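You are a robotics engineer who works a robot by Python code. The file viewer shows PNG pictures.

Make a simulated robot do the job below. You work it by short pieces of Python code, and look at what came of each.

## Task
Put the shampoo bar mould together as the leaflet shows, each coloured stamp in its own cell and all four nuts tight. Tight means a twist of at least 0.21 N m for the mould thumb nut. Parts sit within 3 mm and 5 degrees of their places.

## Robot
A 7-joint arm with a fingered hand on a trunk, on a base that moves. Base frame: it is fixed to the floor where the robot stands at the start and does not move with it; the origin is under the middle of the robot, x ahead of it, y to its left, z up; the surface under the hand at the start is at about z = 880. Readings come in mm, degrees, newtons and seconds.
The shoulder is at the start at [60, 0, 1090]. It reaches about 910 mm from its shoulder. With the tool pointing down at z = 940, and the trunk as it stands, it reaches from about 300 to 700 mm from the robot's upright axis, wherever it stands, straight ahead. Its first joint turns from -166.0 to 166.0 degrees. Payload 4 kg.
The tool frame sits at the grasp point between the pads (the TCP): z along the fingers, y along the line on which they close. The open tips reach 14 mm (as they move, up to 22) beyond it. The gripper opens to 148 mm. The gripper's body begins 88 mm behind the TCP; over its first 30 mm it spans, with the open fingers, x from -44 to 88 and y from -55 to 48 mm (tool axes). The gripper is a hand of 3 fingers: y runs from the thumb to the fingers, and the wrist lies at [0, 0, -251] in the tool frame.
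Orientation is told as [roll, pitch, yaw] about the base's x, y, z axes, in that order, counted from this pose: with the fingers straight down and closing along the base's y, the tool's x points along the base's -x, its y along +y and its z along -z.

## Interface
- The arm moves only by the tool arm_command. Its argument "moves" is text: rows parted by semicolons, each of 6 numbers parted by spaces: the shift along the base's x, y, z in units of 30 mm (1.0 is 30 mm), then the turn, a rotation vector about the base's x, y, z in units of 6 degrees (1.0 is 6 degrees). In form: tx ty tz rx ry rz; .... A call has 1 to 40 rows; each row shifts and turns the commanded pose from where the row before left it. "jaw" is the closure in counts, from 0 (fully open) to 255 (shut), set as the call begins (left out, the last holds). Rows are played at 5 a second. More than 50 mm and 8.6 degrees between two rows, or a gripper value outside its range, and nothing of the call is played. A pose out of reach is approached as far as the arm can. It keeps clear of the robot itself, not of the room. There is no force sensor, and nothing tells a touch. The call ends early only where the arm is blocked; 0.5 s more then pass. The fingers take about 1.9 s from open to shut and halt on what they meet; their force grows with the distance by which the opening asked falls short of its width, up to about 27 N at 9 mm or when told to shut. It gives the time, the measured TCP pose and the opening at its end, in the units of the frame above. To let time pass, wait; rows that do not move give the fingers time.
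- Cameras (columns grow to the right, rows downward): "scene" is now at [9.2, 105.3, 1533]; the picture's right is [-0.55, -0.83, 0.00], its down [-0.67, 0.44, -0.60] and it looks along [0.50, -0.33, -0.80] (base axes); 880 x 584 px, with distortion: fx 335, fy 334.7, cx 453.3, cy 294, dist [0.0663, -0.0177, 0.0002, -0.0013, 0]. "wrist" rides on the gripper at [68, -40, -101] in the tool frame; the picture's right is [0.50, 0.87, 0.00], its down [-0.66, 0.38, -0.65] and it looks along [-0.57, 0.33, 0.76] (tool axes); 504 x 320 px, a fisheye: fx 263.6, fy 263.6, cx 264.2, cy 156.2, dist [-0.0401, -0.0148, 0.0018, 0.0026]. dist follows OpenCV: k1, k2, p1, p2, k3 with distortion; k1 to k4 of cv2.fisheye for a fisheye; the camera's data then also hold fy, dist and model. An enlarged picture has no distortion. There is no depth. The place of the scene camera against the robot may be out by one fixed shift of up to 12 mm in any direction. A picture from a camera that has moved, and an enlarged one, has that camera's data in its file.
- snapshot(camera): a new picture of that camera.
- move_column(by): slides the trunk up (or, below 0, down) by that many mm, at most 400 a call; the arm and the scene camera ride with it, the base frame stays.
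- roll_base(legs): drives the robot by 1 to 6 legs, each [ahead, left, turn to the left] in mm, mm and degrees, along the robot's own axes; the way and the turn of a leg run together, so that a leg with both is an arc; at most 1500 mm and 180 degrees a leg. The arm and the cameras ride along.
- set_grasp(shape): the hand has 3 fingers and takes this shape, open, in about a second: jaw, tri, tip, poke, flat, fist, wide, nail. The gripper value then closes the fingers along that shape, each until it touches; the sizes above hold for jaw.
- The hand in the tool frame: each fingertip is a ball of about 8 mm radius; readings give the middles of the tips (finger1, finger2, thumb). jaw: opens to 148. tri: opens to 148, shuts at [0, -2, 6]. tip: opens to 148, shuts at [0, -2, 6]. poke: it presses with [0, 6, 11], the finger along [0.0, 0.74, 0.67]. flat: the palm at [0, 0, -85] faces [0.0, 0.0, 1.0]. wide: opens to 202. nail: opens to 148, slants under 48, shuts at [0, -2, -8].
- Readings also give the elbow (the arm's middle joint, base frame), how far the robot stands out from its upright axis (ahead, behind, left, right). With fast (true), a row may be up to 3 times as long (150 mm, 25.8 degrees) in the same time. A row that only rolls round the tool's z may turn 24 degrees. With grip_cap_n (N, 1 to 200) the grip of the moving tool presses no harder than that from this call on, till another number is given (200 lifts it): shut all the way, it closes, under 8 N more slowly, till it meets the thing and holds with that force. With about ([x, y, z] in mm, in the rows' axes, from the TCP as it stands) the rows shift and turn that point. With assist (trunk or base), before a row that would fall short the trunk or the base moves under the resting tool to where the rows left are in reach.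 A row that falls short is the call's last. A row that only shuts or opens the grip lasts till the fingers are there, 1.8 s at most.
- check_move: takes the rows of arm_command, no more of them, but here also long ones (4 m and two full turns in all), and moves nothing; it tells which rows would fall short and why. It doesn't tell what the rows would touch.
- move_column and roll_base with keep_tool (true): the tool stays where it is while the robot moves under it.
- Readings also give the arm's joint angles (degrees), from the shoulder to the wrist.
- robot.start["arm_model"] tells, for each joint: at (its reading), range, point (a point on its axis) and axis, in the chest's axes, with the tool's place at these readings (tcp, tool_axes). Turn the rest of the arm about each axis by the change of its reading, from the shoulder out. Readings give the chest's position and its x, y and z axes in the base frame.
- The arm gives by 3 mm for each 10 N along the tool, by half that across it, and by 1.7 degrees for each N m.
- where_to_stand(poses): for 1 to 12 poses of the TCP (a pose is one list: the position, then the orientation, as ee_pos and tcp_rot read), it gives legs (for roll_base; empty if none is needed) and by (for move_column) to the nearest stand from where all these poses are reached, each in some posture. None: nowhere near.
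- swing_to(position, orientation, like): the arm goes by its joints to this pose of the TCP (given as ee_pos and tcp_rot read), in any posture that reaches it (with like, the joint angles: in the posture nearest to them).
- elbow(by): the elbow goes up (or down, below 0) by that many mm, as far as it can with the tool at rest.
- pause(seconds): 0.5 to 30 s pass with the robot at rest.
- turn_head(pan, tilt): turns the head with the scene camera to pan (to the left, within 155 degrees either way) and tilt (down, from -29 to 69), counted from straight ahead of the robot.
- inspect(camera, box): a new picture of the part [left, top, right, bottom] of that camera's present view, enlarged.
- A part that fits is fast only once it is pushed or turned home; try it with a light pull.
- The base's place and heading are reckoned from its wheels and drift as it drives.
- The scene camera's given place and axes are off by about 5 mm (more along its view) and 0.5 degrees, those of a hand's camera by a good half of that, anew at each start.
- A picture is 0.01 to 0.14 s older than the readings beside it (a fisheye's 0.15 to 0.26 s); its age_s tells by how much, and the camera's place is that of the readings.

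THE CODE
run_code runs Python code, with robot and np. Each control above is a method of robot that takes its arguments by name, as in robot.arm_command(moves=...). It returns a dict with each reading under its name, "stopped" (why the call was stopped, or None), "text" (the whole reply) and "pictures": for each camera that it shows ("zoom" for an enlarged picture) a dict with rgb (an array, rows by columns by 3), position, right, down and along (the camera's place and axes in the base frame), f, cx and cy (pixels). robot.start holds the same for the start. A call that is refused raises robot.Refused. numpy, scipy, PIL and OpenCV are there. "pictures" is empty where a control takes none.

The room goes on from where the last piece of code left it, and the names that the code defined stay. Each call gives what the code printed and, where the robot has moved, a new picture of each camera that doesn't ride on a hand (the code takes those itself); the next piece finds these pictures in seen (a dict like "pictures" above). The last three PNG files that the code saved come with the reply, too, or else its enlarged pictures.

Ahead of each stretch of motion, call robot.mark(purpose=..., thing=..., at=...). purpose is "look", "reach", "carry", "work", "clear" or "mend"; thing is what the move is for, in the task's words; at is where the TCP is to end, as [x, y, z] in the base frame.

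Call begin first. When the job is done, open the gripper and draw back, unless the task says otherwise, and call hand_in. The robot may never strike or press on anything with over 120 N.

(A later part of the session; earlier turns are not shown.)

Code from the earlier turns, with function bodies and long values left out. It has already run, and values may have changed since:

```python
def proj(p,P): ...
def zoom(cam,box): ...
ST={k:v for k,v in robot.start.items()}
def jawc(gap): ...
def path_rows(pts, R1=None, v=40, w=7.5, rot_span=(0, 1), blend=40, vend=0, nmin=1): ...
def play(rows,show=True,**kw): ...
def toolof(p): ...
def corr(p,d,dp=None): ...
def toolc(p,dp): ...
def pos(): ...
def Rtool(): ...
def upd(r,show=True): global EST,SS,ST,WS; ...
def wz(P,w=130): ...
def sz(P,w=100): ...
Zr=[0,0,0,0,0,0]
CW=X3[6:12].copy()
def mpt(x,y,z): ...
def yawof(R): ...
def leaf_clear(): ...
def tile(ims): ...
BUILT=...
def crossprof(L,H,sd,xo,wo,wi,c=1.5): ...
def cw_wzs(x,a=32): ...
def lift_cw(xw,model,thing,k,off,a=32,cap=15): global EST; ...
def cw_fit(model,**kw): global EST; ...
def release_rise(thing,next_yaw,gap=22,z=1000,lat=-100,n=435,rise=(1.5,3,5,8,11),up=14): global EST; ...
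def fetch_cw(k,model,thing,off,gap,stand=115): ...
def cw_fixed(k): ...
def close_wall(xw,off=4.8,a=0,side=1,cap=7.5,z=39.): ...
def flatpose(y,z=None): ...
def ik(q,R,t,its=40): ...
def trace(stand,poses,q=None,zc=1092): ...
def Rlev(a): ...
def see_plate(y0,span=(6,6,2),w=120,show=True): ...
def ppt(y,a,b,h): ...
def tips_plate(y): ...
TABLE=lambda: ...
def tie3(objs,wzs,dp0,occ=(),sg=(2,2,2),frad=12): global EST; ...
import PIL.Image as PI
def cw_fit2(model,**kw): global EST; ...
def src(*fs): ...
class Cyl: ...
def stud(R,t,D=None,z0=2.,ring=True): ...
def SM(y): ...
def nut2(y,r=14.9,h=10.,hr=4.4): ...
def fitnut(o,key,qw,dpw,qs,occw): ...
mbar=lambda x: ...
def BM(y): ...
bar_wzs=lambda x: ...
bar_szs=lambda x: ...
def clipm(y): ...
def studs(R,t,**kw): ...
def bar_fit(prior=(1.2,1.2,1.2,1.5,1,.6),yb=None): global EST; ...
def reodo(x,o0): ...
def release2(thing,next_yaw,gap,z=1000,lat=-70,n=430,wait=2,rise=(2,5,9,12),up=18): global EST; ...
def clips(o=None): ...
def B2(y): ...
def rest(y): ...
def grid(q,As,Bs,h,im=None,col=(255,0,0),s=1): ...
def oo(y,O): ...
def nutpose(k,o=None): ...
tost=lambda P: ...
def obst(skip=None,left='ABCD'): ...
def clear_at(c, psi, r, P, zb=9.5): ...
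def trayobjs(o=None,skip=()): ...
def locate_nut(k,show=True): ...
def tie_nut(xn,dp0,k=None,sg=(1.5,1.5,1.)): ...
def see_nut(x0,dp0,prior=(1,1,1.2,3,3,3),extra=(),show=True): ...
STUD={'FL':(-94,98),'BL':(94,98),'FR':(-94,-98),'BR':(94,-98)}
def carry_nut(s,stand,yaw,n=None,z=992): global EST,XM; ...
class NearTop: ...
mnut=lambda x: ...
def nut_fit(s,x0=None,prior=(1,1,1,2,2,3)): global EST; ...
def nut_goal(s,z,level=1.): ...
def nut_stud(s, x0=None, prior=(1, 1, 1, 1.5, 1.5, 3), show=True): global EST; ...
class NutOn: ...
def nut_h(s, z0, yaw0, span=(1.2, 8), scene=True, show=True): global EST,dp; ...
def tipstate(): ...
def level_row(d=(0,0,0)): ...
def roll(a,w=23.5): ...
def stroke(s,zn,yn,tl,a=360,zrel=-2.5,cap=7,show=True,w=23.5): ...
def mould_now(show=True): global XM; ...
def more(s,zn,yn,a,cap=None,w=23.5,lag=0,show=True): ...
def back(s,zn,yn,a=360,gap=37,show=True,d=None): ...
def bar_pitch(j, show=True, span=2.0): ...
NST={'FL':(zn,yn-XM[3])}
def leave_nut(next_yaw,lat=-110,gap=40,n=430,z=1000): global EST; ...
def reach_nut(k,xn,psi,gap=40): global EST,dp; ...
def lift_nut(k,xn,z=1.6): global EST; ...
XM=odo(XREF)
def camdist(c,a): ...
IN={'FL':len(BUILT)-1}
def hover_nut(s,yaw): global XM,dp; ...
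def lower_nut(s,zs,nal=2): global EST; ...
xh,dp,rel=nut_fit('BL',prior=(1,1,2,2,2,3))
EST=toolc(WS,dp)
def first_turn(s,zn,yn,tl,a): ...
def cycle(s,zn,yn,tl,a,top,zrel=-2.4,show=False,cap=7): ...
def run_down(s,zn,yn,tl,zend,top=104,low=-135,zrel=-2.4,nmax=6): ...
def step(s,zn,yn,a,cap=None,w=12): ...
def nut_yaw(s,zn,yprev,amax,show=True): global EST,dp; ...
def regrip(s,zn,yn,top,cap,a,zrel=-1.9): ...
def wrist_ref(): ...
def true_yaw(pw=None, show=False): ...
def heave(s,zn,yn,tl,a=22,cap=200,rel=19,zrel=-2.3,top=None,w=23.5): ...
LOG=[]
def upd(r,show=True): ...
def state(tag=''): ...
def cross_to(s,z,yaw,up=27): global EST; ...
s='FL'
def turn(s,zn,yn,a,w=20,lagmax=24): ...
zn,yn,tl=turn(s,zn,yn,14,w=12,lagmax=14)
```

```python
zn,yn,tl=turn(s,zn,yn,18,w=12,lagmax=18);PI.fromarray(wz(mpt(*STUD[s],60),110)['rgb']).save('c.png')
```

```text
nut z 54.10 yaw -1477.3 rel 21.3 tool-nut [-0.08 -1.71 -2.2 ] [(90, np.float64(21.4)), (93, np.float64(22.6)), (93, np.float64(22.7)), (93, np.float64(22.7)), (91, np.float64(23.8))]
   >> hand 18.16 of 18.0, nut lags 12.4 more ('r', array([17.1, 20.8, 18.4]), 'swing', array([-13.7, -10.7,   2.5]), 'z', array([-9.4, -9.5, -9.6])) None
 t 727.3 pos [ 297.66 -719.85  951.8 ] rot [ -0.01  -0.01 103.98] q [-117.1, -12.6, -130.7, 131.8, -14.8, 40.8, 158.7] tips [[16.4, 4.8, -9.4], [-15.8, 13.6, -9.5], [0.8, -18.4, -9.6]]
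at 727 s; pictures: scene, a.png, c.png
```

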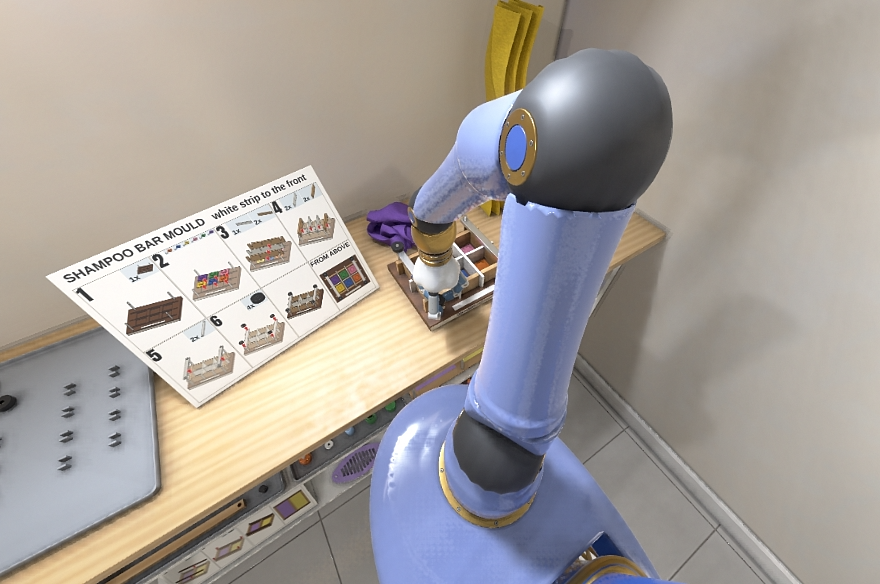

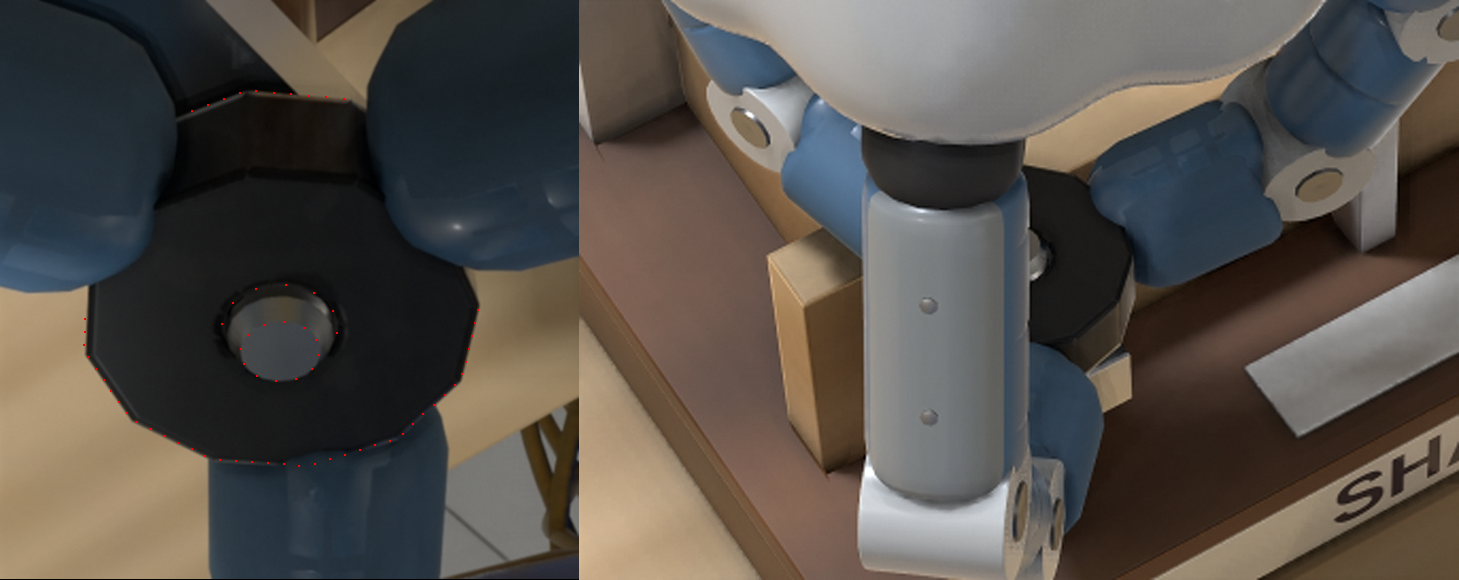

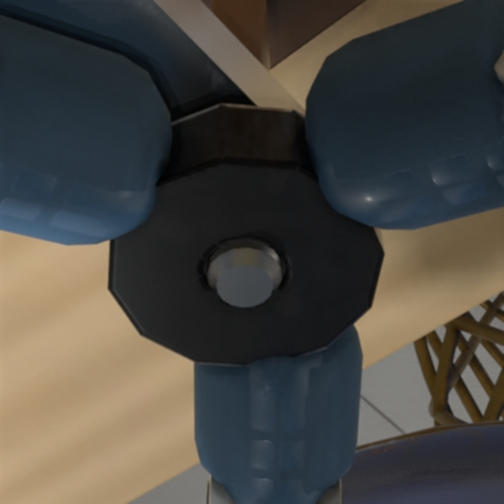

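```python
play([Zr,Zr],jaw=jawc(37),show=False);state('open');z_,y_,tl=nut_yaw(s,zn,yn,0)
for l in LOG[-10:]: print(l['t'],l['ee_pos'],l['tcp_rot'],l['joint angles'],l['chest position'])
```

```text
open t 728.9 pos [ 296.81 -718.83  953.54] rot [  0.02   0.06 103.51] q [-117.0, -12.2, -130.6, 131.9, -14.3, 41.0, 158.8] tips [[23.6, 13.6, -8.4], [-23.5, 13.7, -8.3], [-0.3, -26.3, -8.5]]
nut z 54.51 yaw -1475.6 rel 19.1 tool-nut [-0.77  0.04 -0.64] [(87, np.float64(19.0)), (114, np.float64(23.6)), (110, np.float64(24.0)), (118, np.float64(24.4)), (104, np.float64(26.7))]
718.8 [298.0, -720.8, 952.5] [0.0, 0.2, -71.6] [-92.8, -37.8, -94.7, 131.8, -47.5, 55.7, 5.9] [-59.5, -597.7, 1101.6]
720.0 [297.9, -719.2, 952.4] [0.0, 0.2, -71.6] [-92.9, -37.9, -94.9, 131.8, -47.6, 55.6, 5.9] [-59.2, -597.7, 1101.6]
720.9 [297.6, -719.4, 952.2] [-0.2, 0.1, -95.4] [-93.8, -32.3, -98.4, 131.9, -42.4, 51.5, 24.7] [-58.9, -597.6, 1101.6]
722.9 [297.8, -719.0, 952.4] [0.3, 0.2, -155.4] [-101.2, -19.7, -111.1, 132.2, -27.4, 43.6, 70.5] [-59.2, -597.8, 1101.5]
724.1 [297.5, -719.3, 952.4] [0.1, -0.1, 159.4] [-109.1, -15.3, -121.2, 131.9, -19.9, 41.9, 108.3] [-59.3, -597.4, 1101.6]
724.8 [297.4, -720.5, 951.7] [0.1, 0.1, 147.6] [-110.9, -14.4, -123.4, 132.0, -18.4, 41.5, 118.7] [-59.1, -597.5, 1101.6]
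725.5 [297.5, -720.4, 951.6] [0.0, 0.0, 135.9] [-112.7, -13.8, -125.6, 131.9, -17.2, 41.3, 129.3] [-59.1, -597.5, 1101.6]
726.4 [297.8, -720.3, 951.4] [0.1, -0.1, 122.2] [-114.8, -13.4, -128.0, 131.9, -16.3, 41.0, 142.1] [-59.5, -597.3, 1101.6]
727.3 [298.7, -721.8, 950.7] [-0.1, 0.0, 104.1] [-117.1, -12.6, -130.7, 131.8, -14.8, 40.8, 158.7] [-59.1, -598.3, 1101.6]
728.9 [297.7, -718.4, 954.1] [-0.1, 0.0, 103.7] [-117.0, -12.2, -130.6, 131.9, -14.3, 41.0, 158.8] [-59.5, -597.7, 1101.6]
at 729 s; pictures: scene, a.png
```

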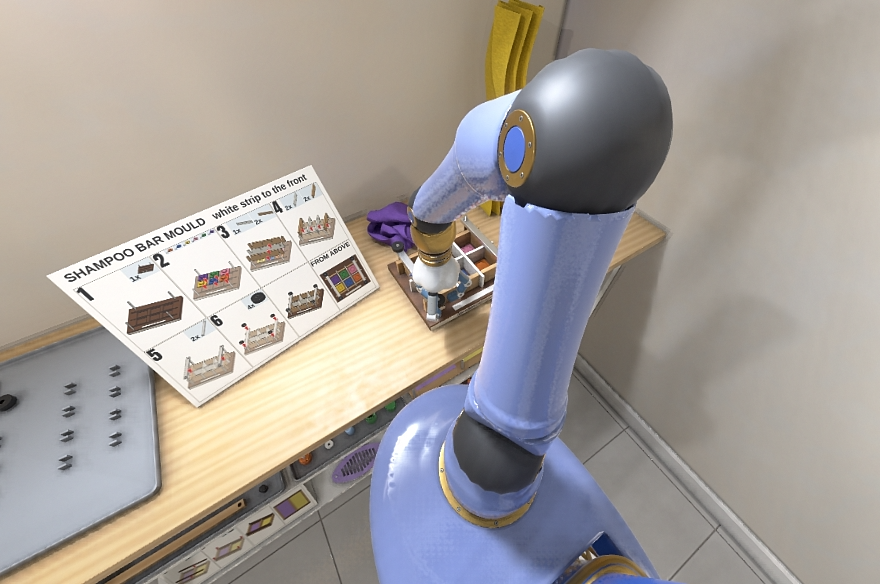

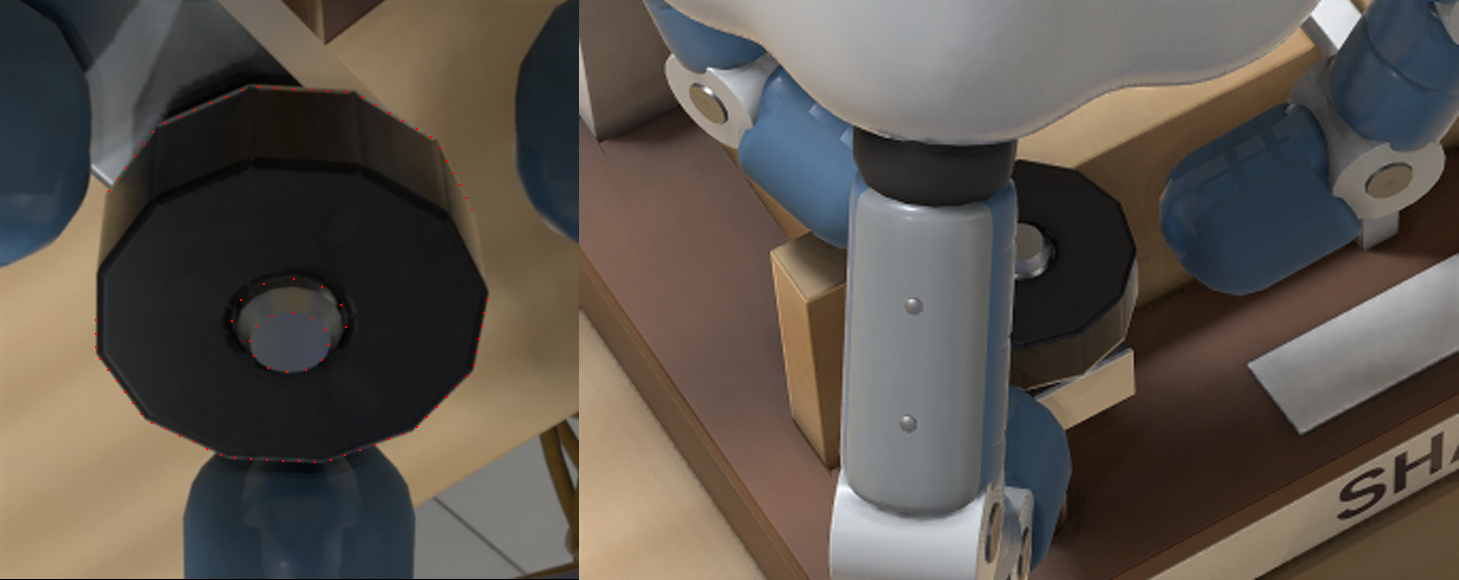

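```python
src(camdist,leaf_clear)
NST['FL']=(54.15,-1476.5-XM[3]);BUILT[IN['FL']]=(mnut,np.array([-94,98,54.15,0,0,NST['FL'][1]%30]))
print(NST,pos(),yawof(Rtool()))
```

```text
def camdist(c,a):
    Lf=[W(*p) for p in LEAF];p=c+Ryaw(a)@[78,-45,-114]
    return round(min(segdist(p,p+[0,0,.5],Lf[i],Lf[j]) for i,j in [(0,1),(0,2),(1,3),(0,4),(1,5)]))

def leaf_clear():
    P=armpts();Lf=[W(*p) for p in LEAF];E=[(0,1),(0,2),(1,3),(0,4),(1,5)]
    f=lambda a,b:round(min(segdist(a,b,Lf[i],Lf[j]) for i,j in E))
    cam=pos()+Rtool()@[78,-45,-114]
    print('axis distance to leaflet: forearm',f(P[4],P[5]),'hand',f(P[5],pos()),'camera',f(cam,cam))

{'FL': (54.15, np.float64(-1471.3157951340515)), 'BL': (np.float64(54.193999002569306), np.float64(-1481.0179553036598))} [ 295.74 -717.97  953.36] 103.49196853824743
at 729 s; pictures: none, as the robot has not moved
```

```python
def cross_rows(s,z,a,up=37,span=(0,.85)):
    global EST
    EST=toolc(WS,dp);p0=pos();R=Rtool();t=mpt(*STUD[s],z+15);EST=(R,p0+[0,0,17])
    rows=np.array([[0,0,d,0,0,0] for d in (2,6,9)]+list(path_rows([p0+[0,0,up],np.r_[t[:2],p0[2]+up],t],[0,0,a],v=26,w=8.4,blend=18,rot_span=span)));EST=(R,p0)
    C=np.cumsum(rows,0);print(len(rows),'rows; camera to leaflet',min(camdist(p0+c[:3],yawof(R)+c[5]) for c in C));return rows
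def drop_round(s,zn,yn,tl,zrel=-2.0):
    h=zrel-tl[2];play([np.r_[-tl[:2]*.6,h*.24,0,0,0],np.r_[-tl[:2]*.4,h*.42,0,0,0],[0,0,h*.26,0,0,0],[0,0,h*.08,0,0,0],Zr,Zr],show=False);state()
    return nut_h(s,zn,yn,span=(.3,3))
s='BL';zn,yn=NST['BL'];yn+=XM[3];rows=cross_rows(s,zn,-94.2+360-yawof(Rtool()))
robot.mark(purpose='reach',thing='mould thumb nut',at=list(map(float,mpt(*STUD[s],zn-2.))))
if min(camdist(pos()+c[:3],yawof(Rtool())+c[5]) for c in np.cumsum(rows,0))>38:
    play(list(rows)+[Zr,Zr],jaw=jawc(38),show=False);state();zn,yn,tl=nut_h(s,zn,yn,span=(.3,3))
```

```text
30 rows; camera to leaflet 119
 t 735.4 pos [ 486.19 -735.41  968.46] rot [  0.01   0.21 -94.15] q [-126.4, -54.4, -109.6, 90.2, -52.7, 73.9, 24.8] tips [[23.6, 13.6, -8.4], [-22.8, 13.5, -7.3], [-0.3, -26.3, -8.5]]
[(170, 0.07), (124, 0.06)]
nut z 54.39 (sd 0.11) yaw -1485.5  tool-nut [ 0.36  0.42 15.24] tool yaw -94.17 rel 11.4 hand [-2.1  -0.28  0.66] shift [-0.01 -1.11]
at 735 s; pictures: scene, a.png
```

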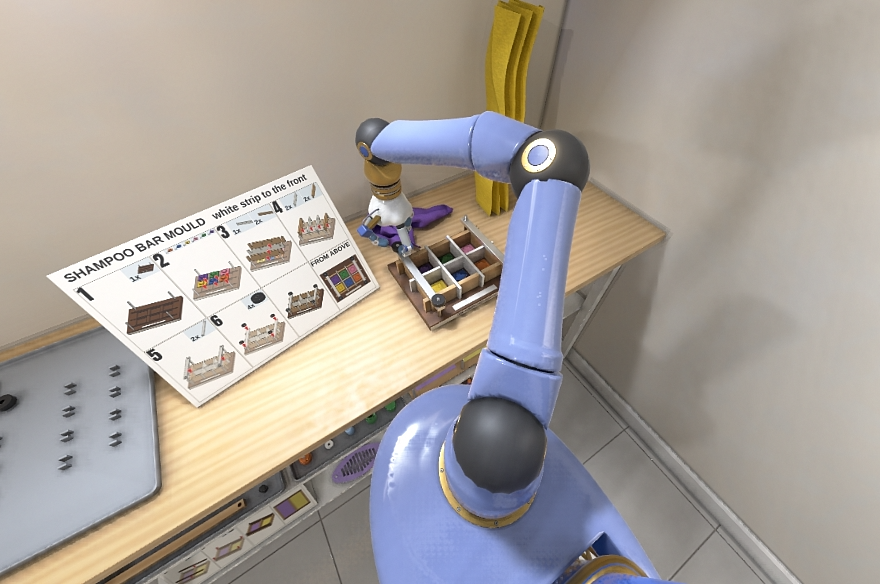

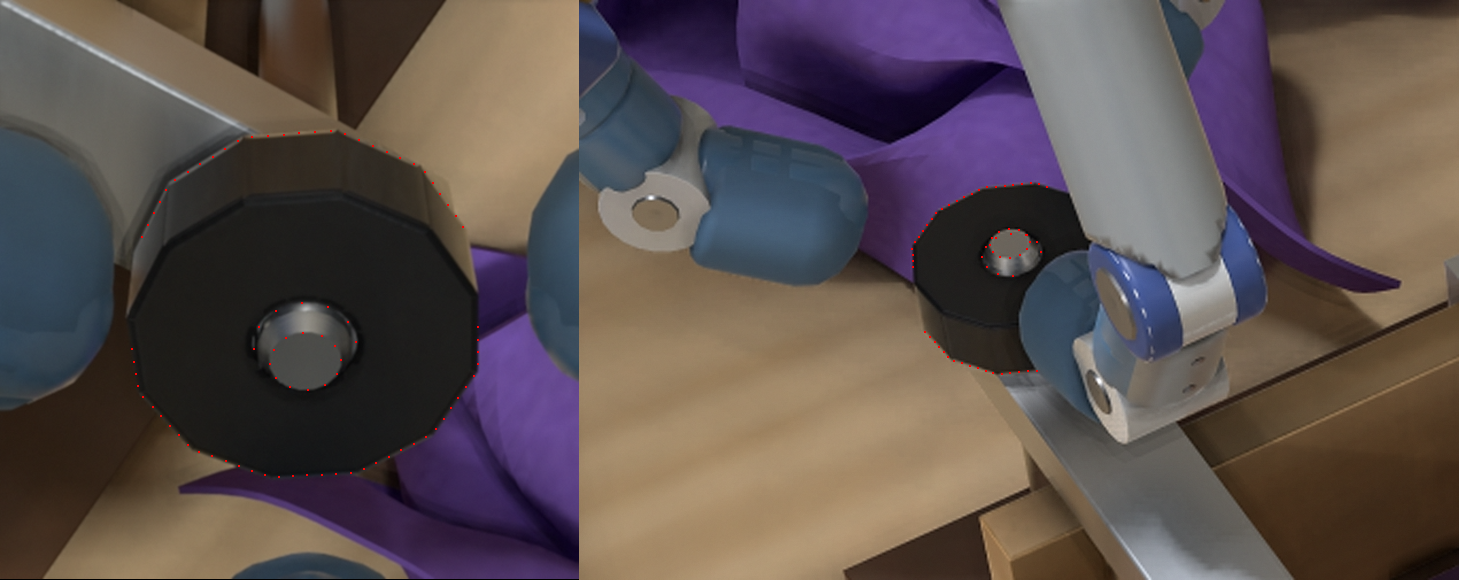

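```python
zn,yn,tl=drop_round(s,zn,yn,tl)
robot.mark(purpose='work',thing='mould thumb nut',at=list(map(float,pos())))
Y0=yawof(Rtool());play([Zr,Zr,Zr],jaw=255,grip_cap_n=200,show=False);state('gripped')
zn,yn,tl=turn(s,zn,yn,10,w=6,lagmax=16);print('lag',yawof(Rtool())-(Y0-10))
for l in LOG[-3:]: print(l['t'],l['ee_pos'],l['tcp_rot'],l['joint angles'])
```

```text
t 736.7 pos [ 485.08 -736.57  951.13] rot [  0.03   0.16 -94.09] q [-126.7, -55.7, -110.8, 91.1, -54.0, 72.2, 25.5] tips [[23.6, 13.6, -8.4], [-22.8, 13.5, -7.3], [-0.3, -26.3, -8.5]]
[(174, 0.04), (133, 0.06)]
nut z 54.21 (sd 0.10) yaw -1485.6  tool-nut [ 0.22 -0.15 -2.18] tool yaw -94.11 rel 11.5 hand [-1.23  0.33  0.4 ] shift [-0.11 -1.09]
gripped t 738.2 pos [ 485.78 -735.36  949.58] rot [ -0.08   0.22 -94.12] q [-126.7, -55.8, -110.9, 91.1, -54.1, 72.1, 25.4] tips [[15.5, 7.7, -10.0], [-12.7, 7.2, -9.5], [-0.2, -16.4, -10.5]]
nut z 54.19 yaw -1485.4 rel 1.5 tool-nut [ 0.35 -1.03 -2.6 ] [(67, np.float64(7.2)), (96, np.float64(14.6)), (96, np.float64(14.6)), (96, np.float64(14.6)), (73, np.float64(21.5))]
   >> hand 9.75 of 10.0, nut lags 10.2 more ('r', array([16.6, 14.5, 16.4]), 'swing', array([-9.6, -8. , -0.7]), 'z', array([ -8.7,  -9.5, -10.5])) None
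 t 739.3 pos [ 485.49 -736.89  950.4 ] rot [  -0.03    0.15 -103.86] q [-127.2, -54.6, -112.4, 91.3, -52.7, 71.1, 34.4] tips [[15.6, 5.8, -8.7], [-11.4, 8.9, -9.5], [-0.2, -16.4, -10.5]]
lag 0.23714531144615592
736.7 [486.1, -736.5, 950.4] [0.0, 0.2, -94.2] [-126.7, -55.7, -110.8, 91.1, -54.0, 72.2, 25.5]
738.2 [484.8, -736.3, 950.9] [0.0, 0.2, -94.1] [-126.7, -55.8, -110.9, 91.1, -54.1, 72.1, 25.4]
739.3 [486.0, -737.9, 951.1] [0.0, 0.1, -103.9] [-127.2, -54.6, -112.4, 91.3, -52.7, 71.1, 34.4]
at 739 s; pictures: scene, a.png
```

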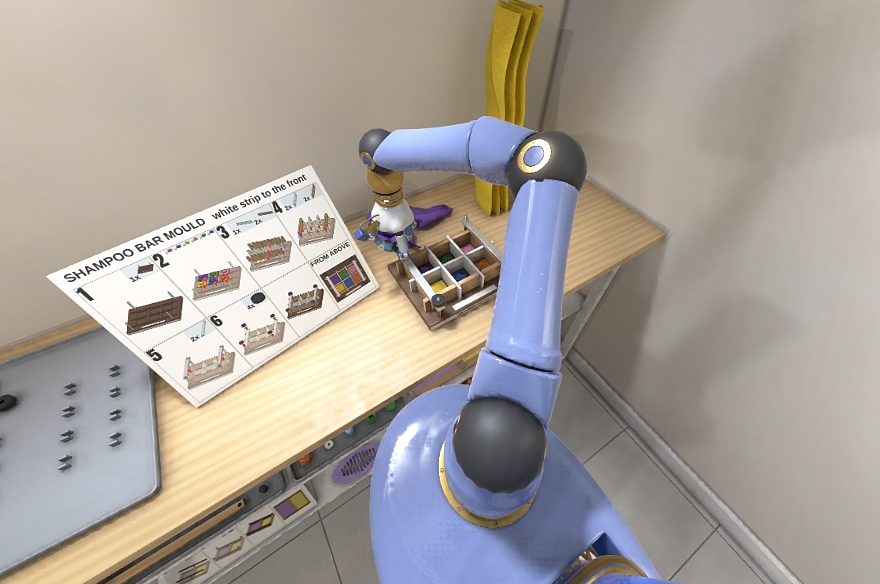

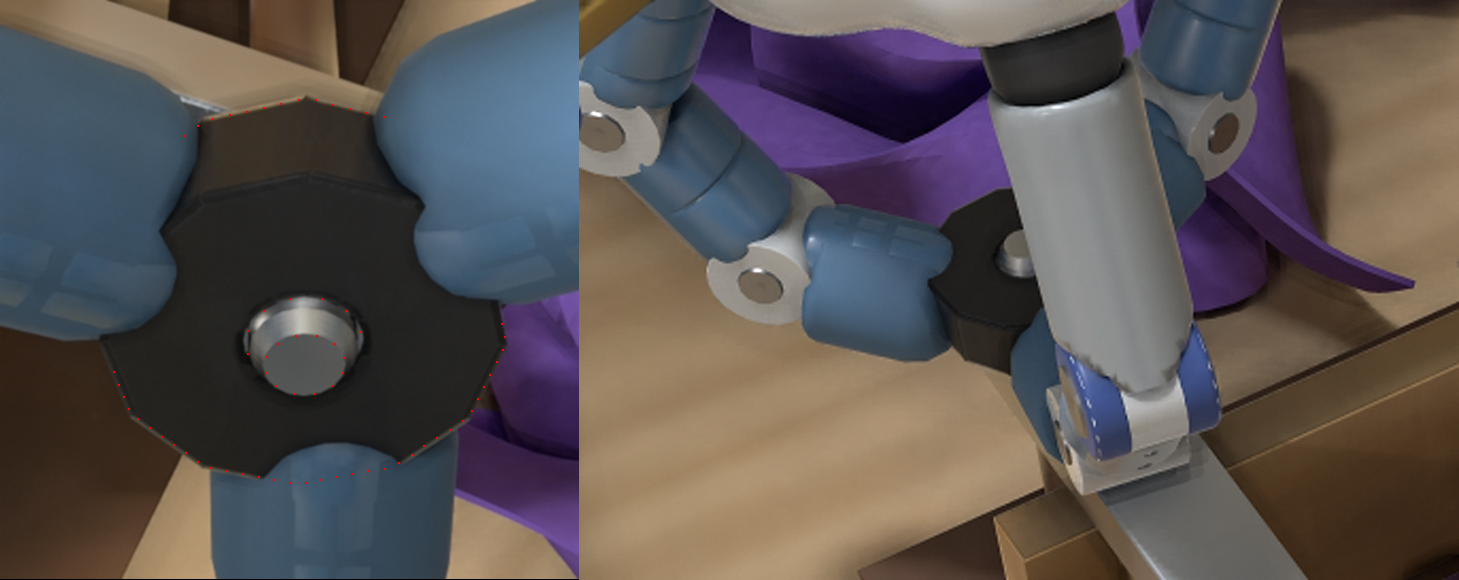

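```python
zn,yn,tl=turn(s,zn,yn,8,w=6,lagmax=14);print('lag',yawof(Rtool())-(Y0-18))
for l in LOG[-2:]: print(l['t'],l['ee_pos'],l['tcp_rot'],l['joint angles'])
```

```text
nut z 54.23 yaw -1486.2 rel 24.4 tool-nut [ 0.48 -0.25 -2.52] [(71, np.float64(4.9)), (92, np.float64(13.3)), (97, np.float64(13.8)), (95, np.float64(14.2)), (67, np.float64(23.0))]
   >> hand 7.95 of 8.0, nut lags 7.2 more ('r', array([15.9, 15.7, 16.2]), 'swing', array([-15.4, -16. ,  -0.4]), 'z', array([-9.4, -8.6, -9. ])) None
 t 740.2 pos [ 486.1  -735.67  950.52] rot [   0.37    0.03 -111.81] q [-127.7, -53.5, -113.7, 91.6, -51.7, 69.9, 42.0] tips [[15.4, 4.0, -9.4], [-10.9, 11.3, -8.6], [-0.1, -16.2, -9.0]]
lag 0.28352092210489843
739.3 [486.0, -737.9, 951.1] [0.0, 0.1, -103.9] [-127.2, -54.6, -112.4, 91.3, -52.7, 71.1, 34.4]
740.2 [486.1, -735.9, 950.9] [0.5, 0.0, -111.9] [-127.7, -53.5, -113.7, 91.6, -51.7, 69.9, 42.0]
at 740 s; pictures: scene, a.png
```

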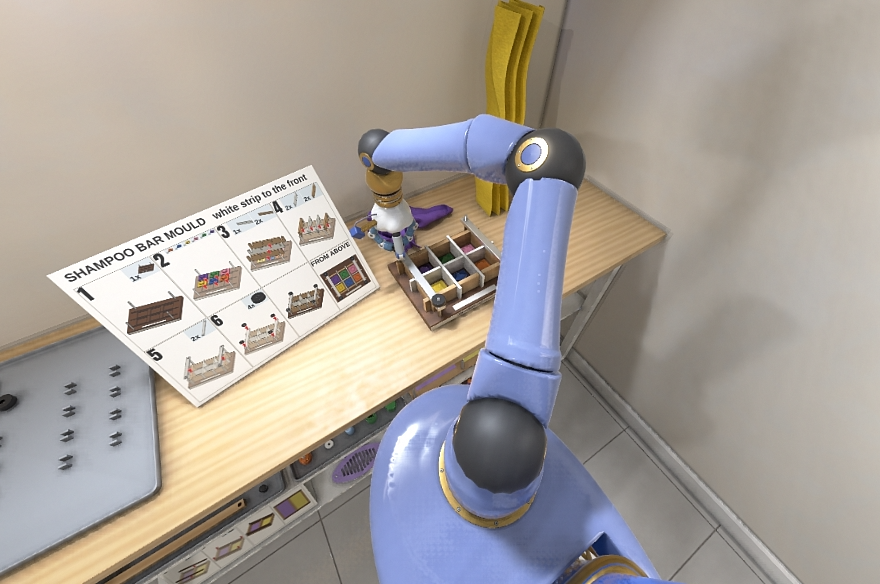

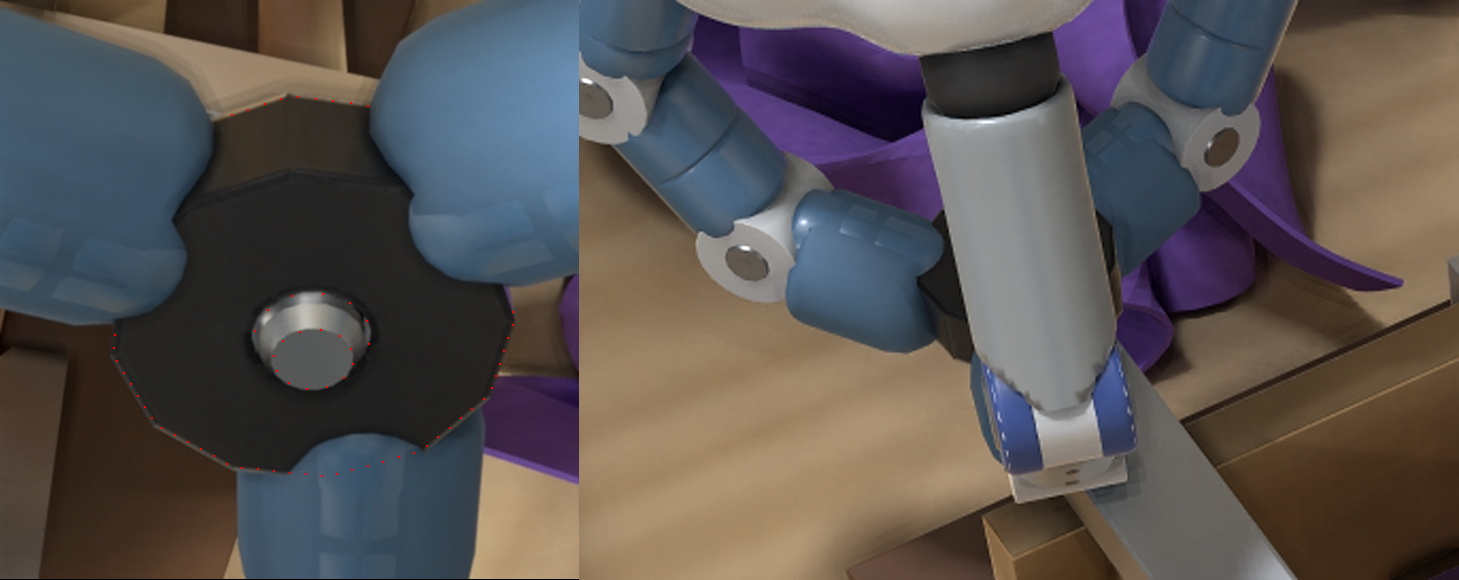

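```python
def look(tag):
    state(tag);print('   lag %.2f'%((yawof(Rtool())-YC+180)%360-180),ST['ee_pos'],ST['tcp_rot'],tipstate());true_yaw()
YC=Y0-18;look('now')
upd(robot.pause(seconds=1.5),False);look('held');z_,y_,tl=nut_yaw(s,zn,yn,0)
```

```text
now t 740.2 pos [ 486.1  -735.67  950.52] rot [   0.37    0.03 -111.81] q [-127.7, -53.5, -113.7, 91.6, -51.7, 69.9, 42.0] tips [[15.4, 4.0, -9.4], [-10.9, 11.3, -8.6], [-0.1, -16.2, -9.0]]
   lag 0.28 [486.1, -735.9, 950.9] [0.5, 0.0, -111.9] ('r', array([15.9, 15.7, 16.2]), 'swing', array([-15.4, -16. ,  -0.4]), 'z', array([-9.4, -8.6, -9. ]))
true yaw -110.67 (sd 0.03) read -111.81/-111.9 [ 483.95 -734.79  951.64] q7 42.0
held t 741.7 pos [ 487.3  -735.75  950.29] rot [   0.33   -0.13 -111.53] q [-127.9, -53.5, -113.7, 91.4, -51.8, 70.0, 41.8] tips [[10.0, 11.5, -10.3], [-13.5, 9.6, -8.8], [0.3, -18.2, -8.9]]
   lag 0.58 [486.7, -736.8, 951.7] [0.5, -0.1, -111.5] ('r', array([15.2, 16.6, 18.2]), 'swing', array([19. , -5.4,  0.9]), 'z', array([-10.3,  -8.8,  -8.9]))
true yaw -111.05 (sd 0.03) read -111.53/-111.5 [ 485.   -734.57  951.11] q7 41.8
nut z 54.30 yaw -1485.8 rel 24.2 tool-nut [ 1.49  0.82 -2.87] [(81, np.float64(8.9)), (84, np.float64(12.5)), (90, np.float64(14.2)), (89, np.float64(14.3)), (79, np.float64(20.0))]
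at 742 s; pictures: scene, a.png
```

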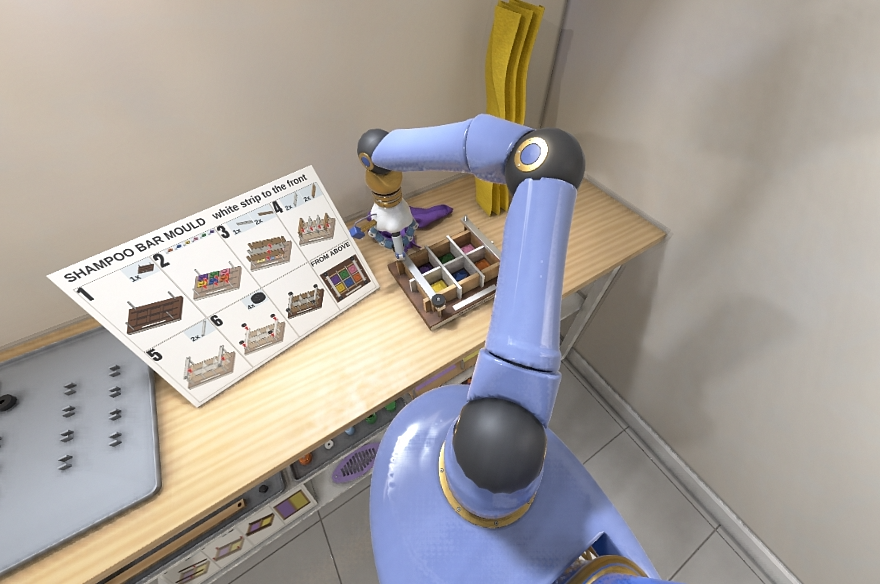

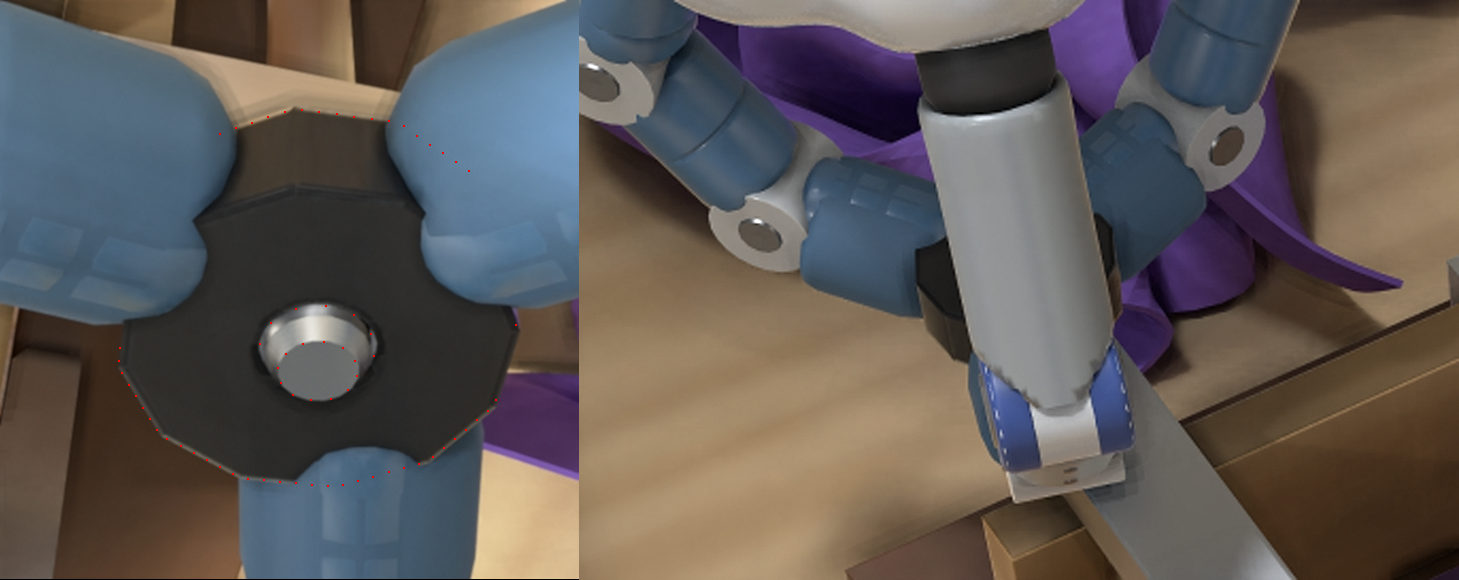

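```python
for i in range(5):
    r=robot.snapshot(camera='wrist');print(r.get('t'),r.get('ee_pos'),r.get('tcp_rot'),r.get('fingertips'),r.get('finger_gap'),round(yawof(toolof(r['pictures']['wrist'])[0]),2))
print(r['text'][:600])
tile([PI.fromarray(wz(mpt(*STUD[s],60),130)['rgb']),PI.fromarray(sz(mpt(*STUD[s],60),60)['rgb'])]).save('a.png')
```

```text
None None None None None -111.53
None None None None None -111.53
None None None None None -111.53
None None None None None -111.53
None None None None None -111.53
taken
at 742 s; pictures: a.png
```

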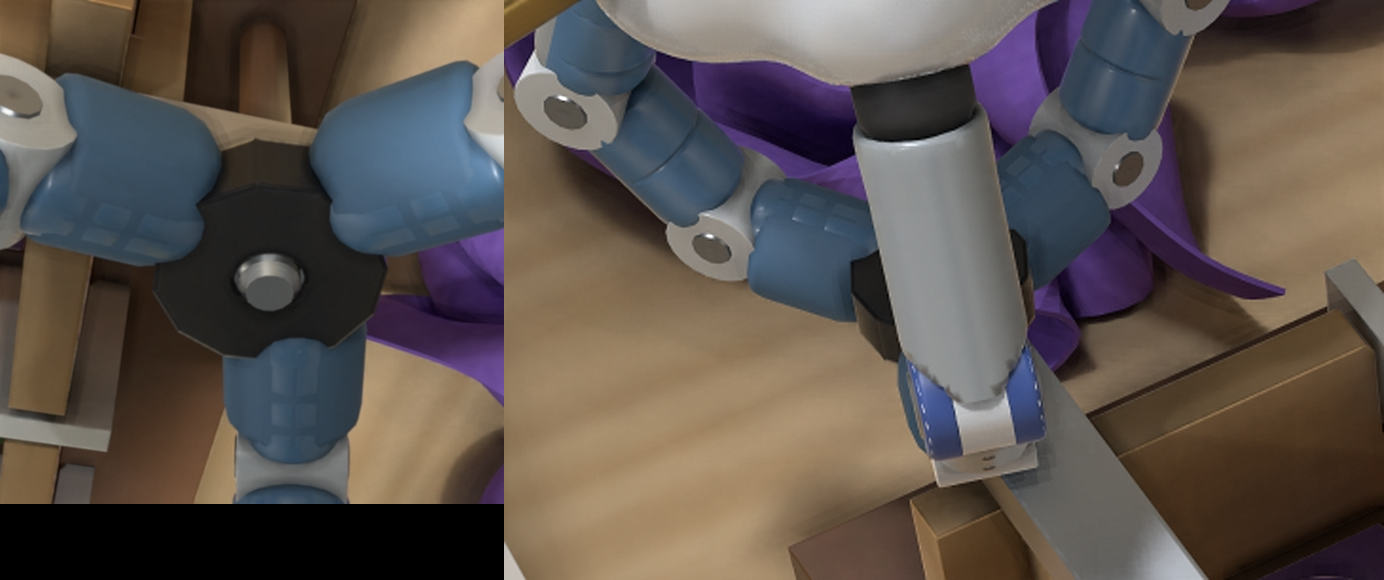

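```python
def look(tag):
    state(tag);print('   lag %.2f'%((yawof(Rtool())-YC+180)%360-180),ST['ee_pos'],ST['tcp_rot'],tipstate())
upd(robot.pause(seconds=.5),False);look('held')
tile([PI.fromarray(wz(mpt(*STUD[s],60),130)['rgb']),PI.fromarray(sz(mpt(*STUD[s],60),60)['rgb'])]).save('a.png')
```

```text
held t 742.2 pos [ 483.54 -739.93  951.5 ] rot [   0.66    0.06 -111.84] q [-127.2, -53.4, -113.6, 91.9, -51.8, 69.6, 41.9] tips [[2.9, 15.3, -12.7], [-12.3, -2.9, -10.8], [-0.1, -15.3, -9.0]]
   lag 0.27 [484.2, -740.9, 951.2] [0.6, 0.1, -111.8] ('r', array([15.6, 12.6, 15.3]), 'swing', array([49.3, 43.3, -0.4]), 'z', array([-12.7, -10.8,  -9. ]))
at 742 s; pictures: scene, a.png
```

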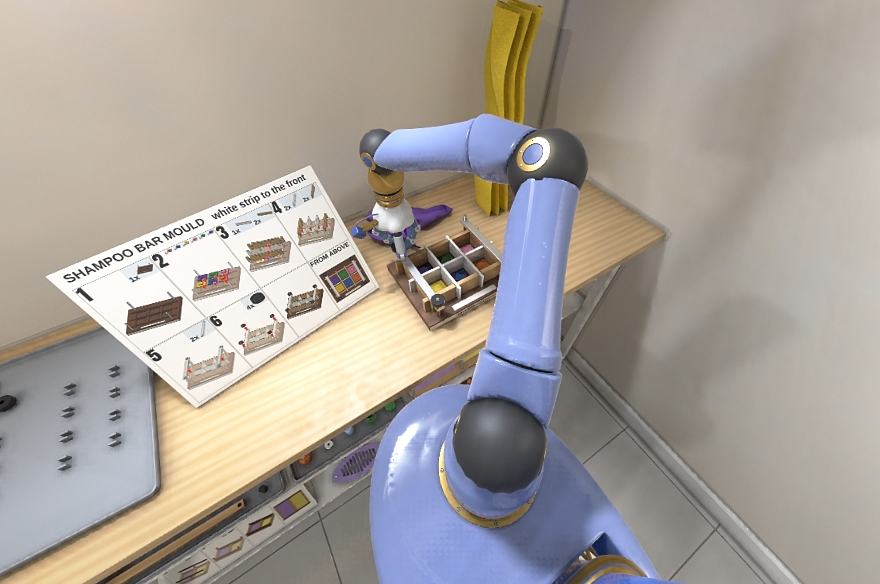

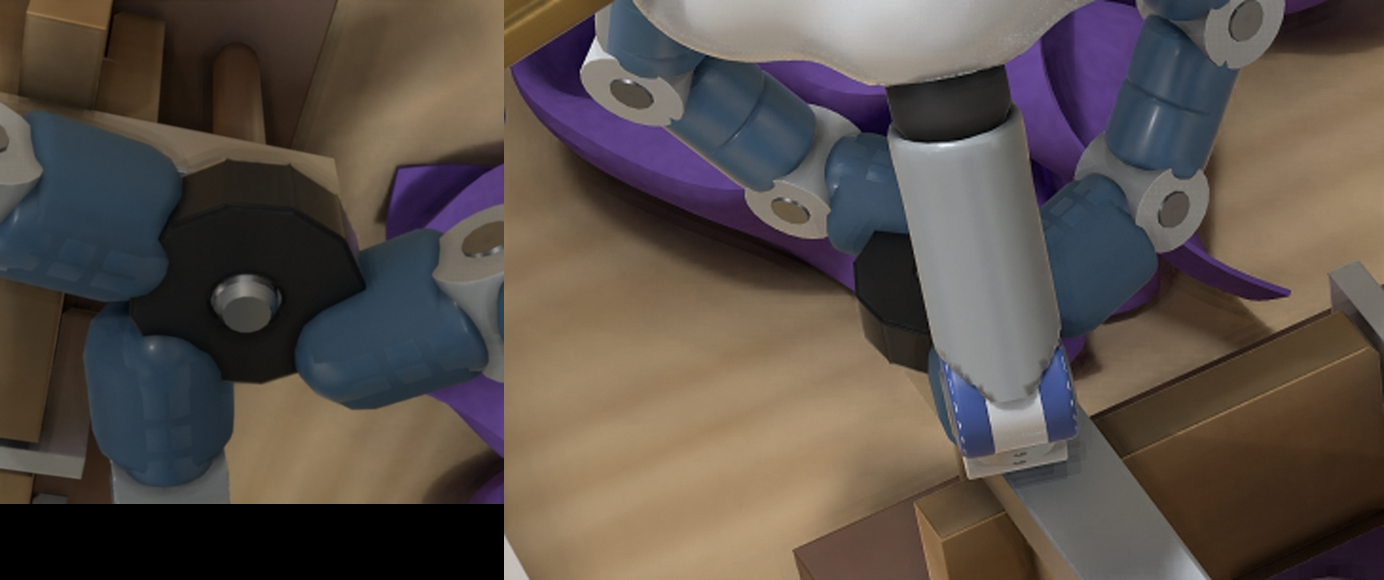

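```python
play([Zr,Zr],jaw=jawc(37),show=False);look('open');z_,y_,tl=nut_yaw(s,zn,yn,0);z_,y_,tl=nut_h(s,zn,y_,span=(.4,3));y=mould_now(show=False)
```

```text
open t 744.6 pos [ 484.43 -735.91  951.63] rot [   0.34   -0.08 -112.2 ] q [-127.7, -53.5, -113.7, 91.5, -51.7, 69.9, 42.3] tips [[22.9, 13.5, -7.4], [-23.0, 13.1, -8.3], [-0.3, -26.0, -8.0]]
   lag -0.09 [485.8, -737.9, 949.8] [0.4, 0.1, -112.1] ('r', array([26.6, 26.5, 26. ]), 'swing', array([ 0.5,  0.3, -0.7]), 'z', array([-7.4, -8.3, -8. ]))
nut z 54.25 yaw -1483.4 rel 21.1 tool-nut [ 0.67 -0.24 -1.58] [(86, np.float64(7.0)), (135, np.float64(16.6)), (134, np.float64(16.5)), (134, np.float64(16.6)), (87, np.float64(23.1))]
[(172, 0.04), (44, 0.05)]
nut z 54.25 (sd 0.14) yaw -1483.3  tool-nut [ 0.68 -0.29 -1.65] tool yaw -112.22 rel 21.1 hand [-0.15 -0.22  0.46] shift [-0.14 -0.83]
mould moved [ 0.09 -0.56  0.   -0.09]
at 745 s; pictures: scene, a.png
```

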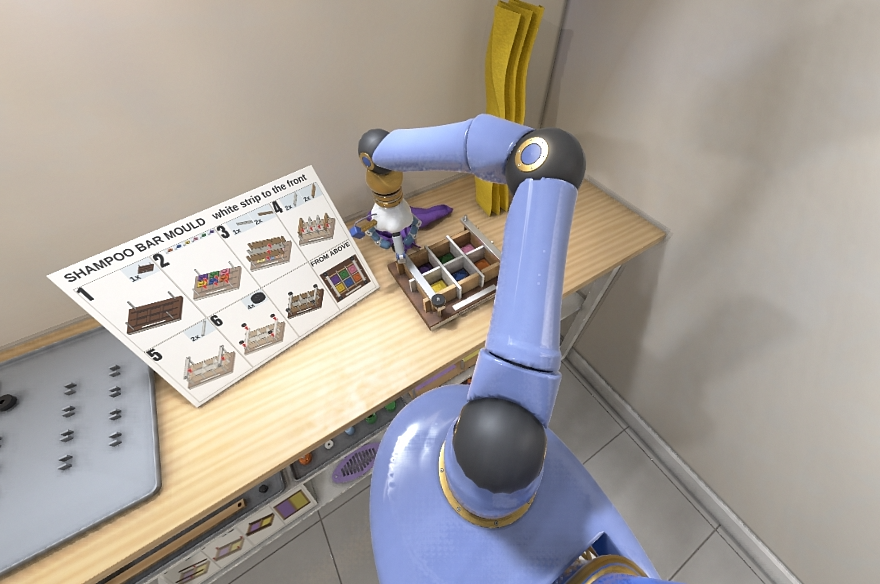

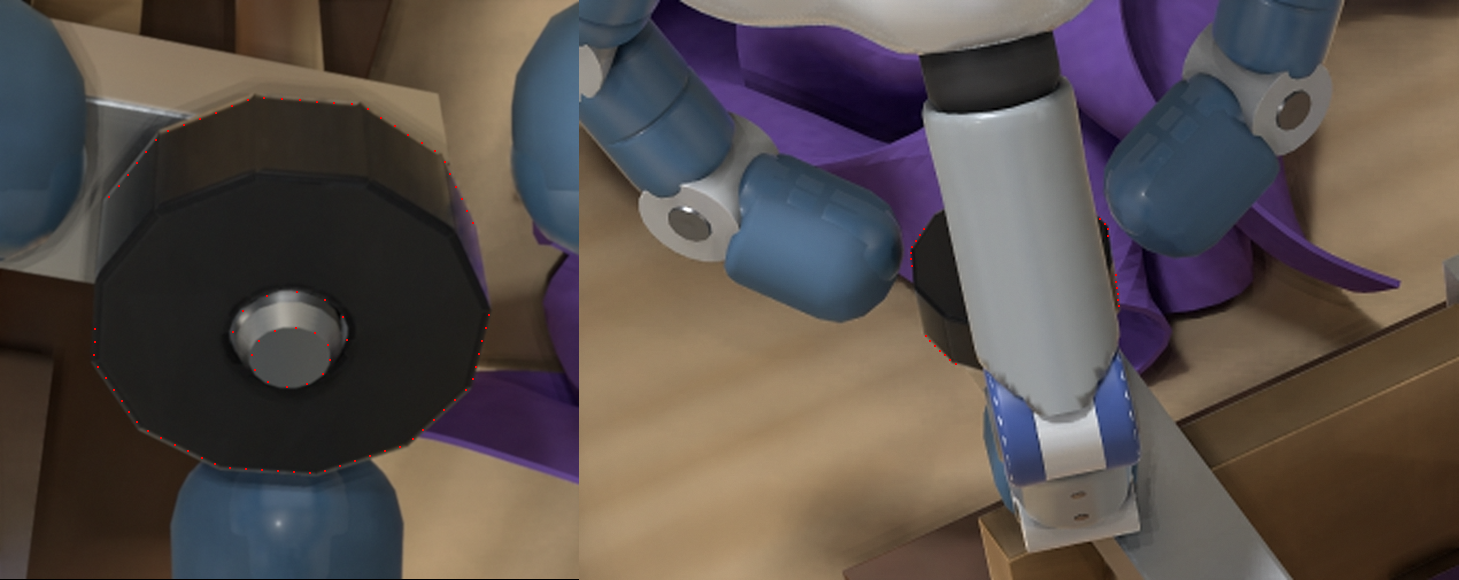

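```python
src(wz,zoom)
import os,glob
fs=sorted(glob.glob('*_zoom.png'),key=lambda f:int(f.split('_')[0]));print(len(fs),fs[-5:],os.getcwd())
q=wz(mpt(*STUD[s],64),50);im=q['rgb'].astype(float);PI.fromarray((255*(im/255)**.5).astype('uint8')).resize((900,900),PI.BICUBIC).save('a.png')
q=wz(mpt(*STUD[s],60),90);im=q['rgb'].astype(float);PI.fromarray(np.clip((im-15)*4,0,255).astype('uint8')).resize((900,900),PI.BICUBIC).save('b.png')
```

```text
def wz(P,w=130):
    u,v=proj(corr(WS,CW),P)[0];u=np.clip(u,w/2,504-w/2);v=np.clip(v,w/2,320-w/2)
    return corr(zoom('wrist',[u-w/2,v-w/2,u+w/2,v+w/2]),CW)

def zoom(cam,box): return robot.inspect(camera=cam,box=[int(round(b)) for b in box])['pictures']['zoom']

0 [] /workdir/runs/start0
at 745 s; pictures: a.png, b.png
```

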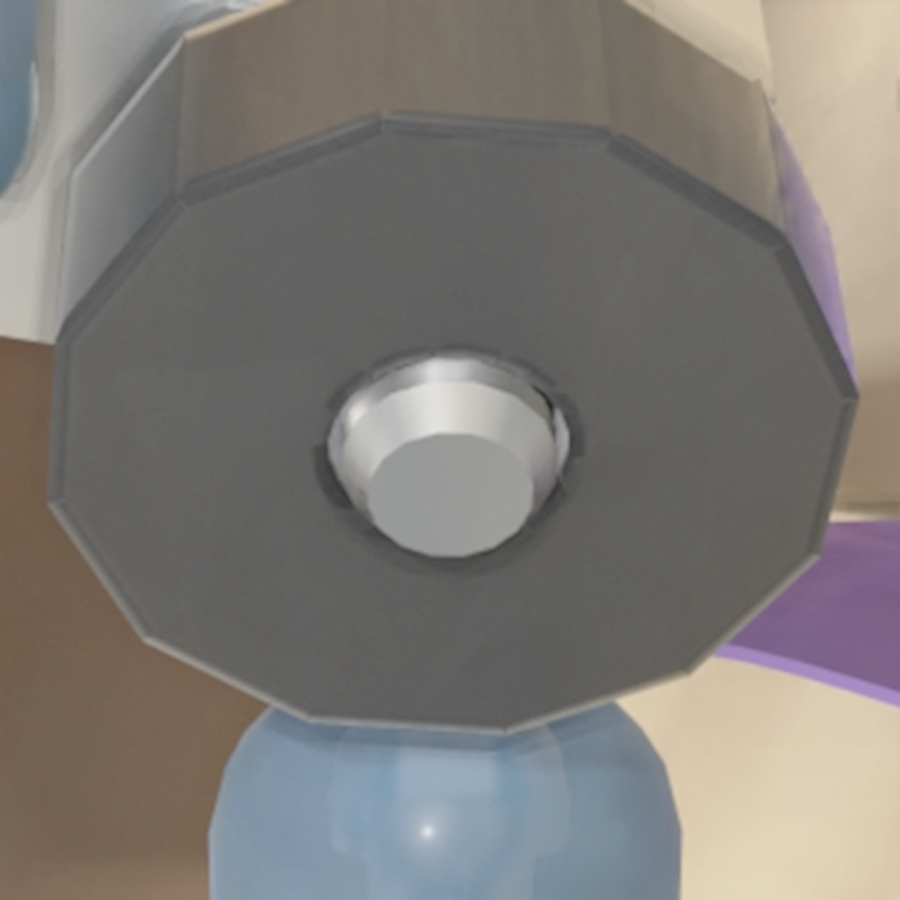

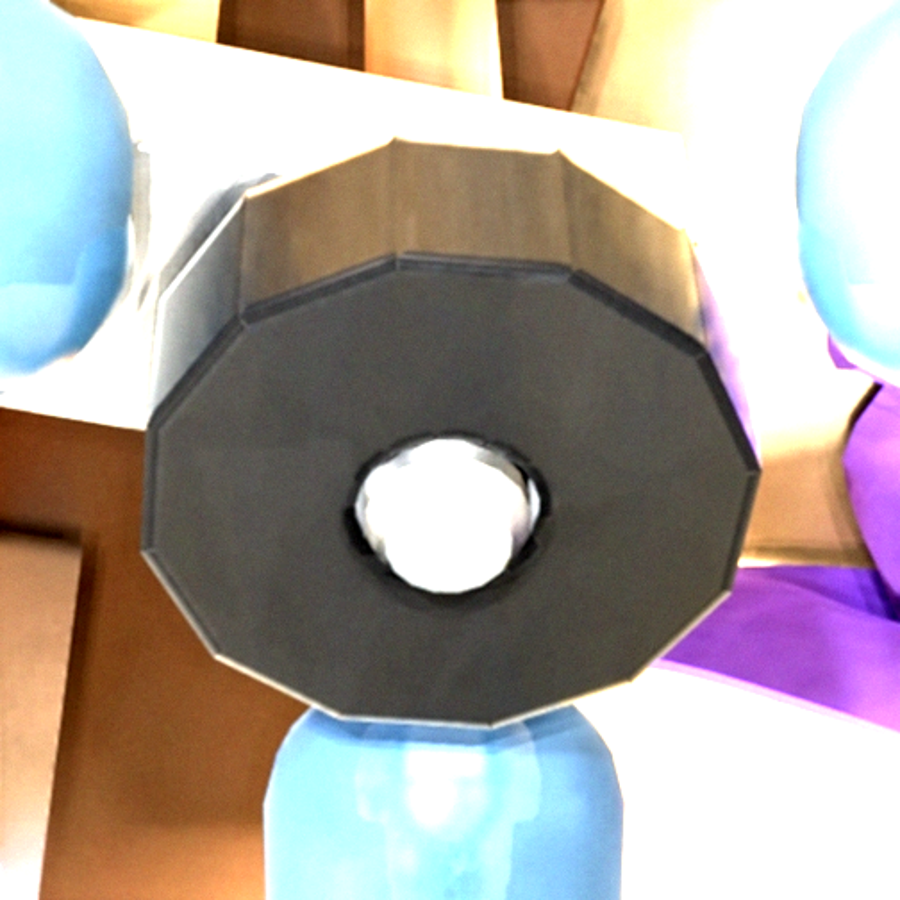

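```python
import cv2
def face(s,zn,n=4,rad=13.5,N=220):
    P=mpt(*STUD[s],zn+9.7);g=np.linspace(-rad,rad,N);X,Y=np.meshgrid(g,-g);acc=0
    for i in range(n):
        q=corr(wz(P,70),CW,dp);uv=proj(q,np.c_[P[0]+X.ravel(),P[1]+Y.ravel(),np.full(X.size,P[2])]).astype('f4')
        acc=acc+cv2.remap(q['rgb'].astype('f4').mean(2),uv[:,0].reshape(N,N),uv[:,1].reshape(N,N),cv2.INTER_LINEAR)/n
    m=((np.hypot(X,Y)<13.2)&(np.hypot(X,Y)>6.5)).astype('f4');b=lambda a,sg:cv2.GaussianBlur(a*m,(0,0),sg)/(cv2.GaussianBlur(m,(0,0),sg)+1e-6)
    return (b(acc,1.5)-b(acc,16))*m
def showf(F,name='a.png'): PI.fromarray(np.clip(128+np.hstack(F)*70,0,255).astype('uint8')).resize((500*len(F),500),PI.BICUBIC).save(name)
F0=face('BL',zn);F1=face('BL',zn);showf([F0,F1]);print(F0.std(),(F0-F1).std())
```

```text
0.57757497 0.058497515
at 745 s; pictures: a.png
```

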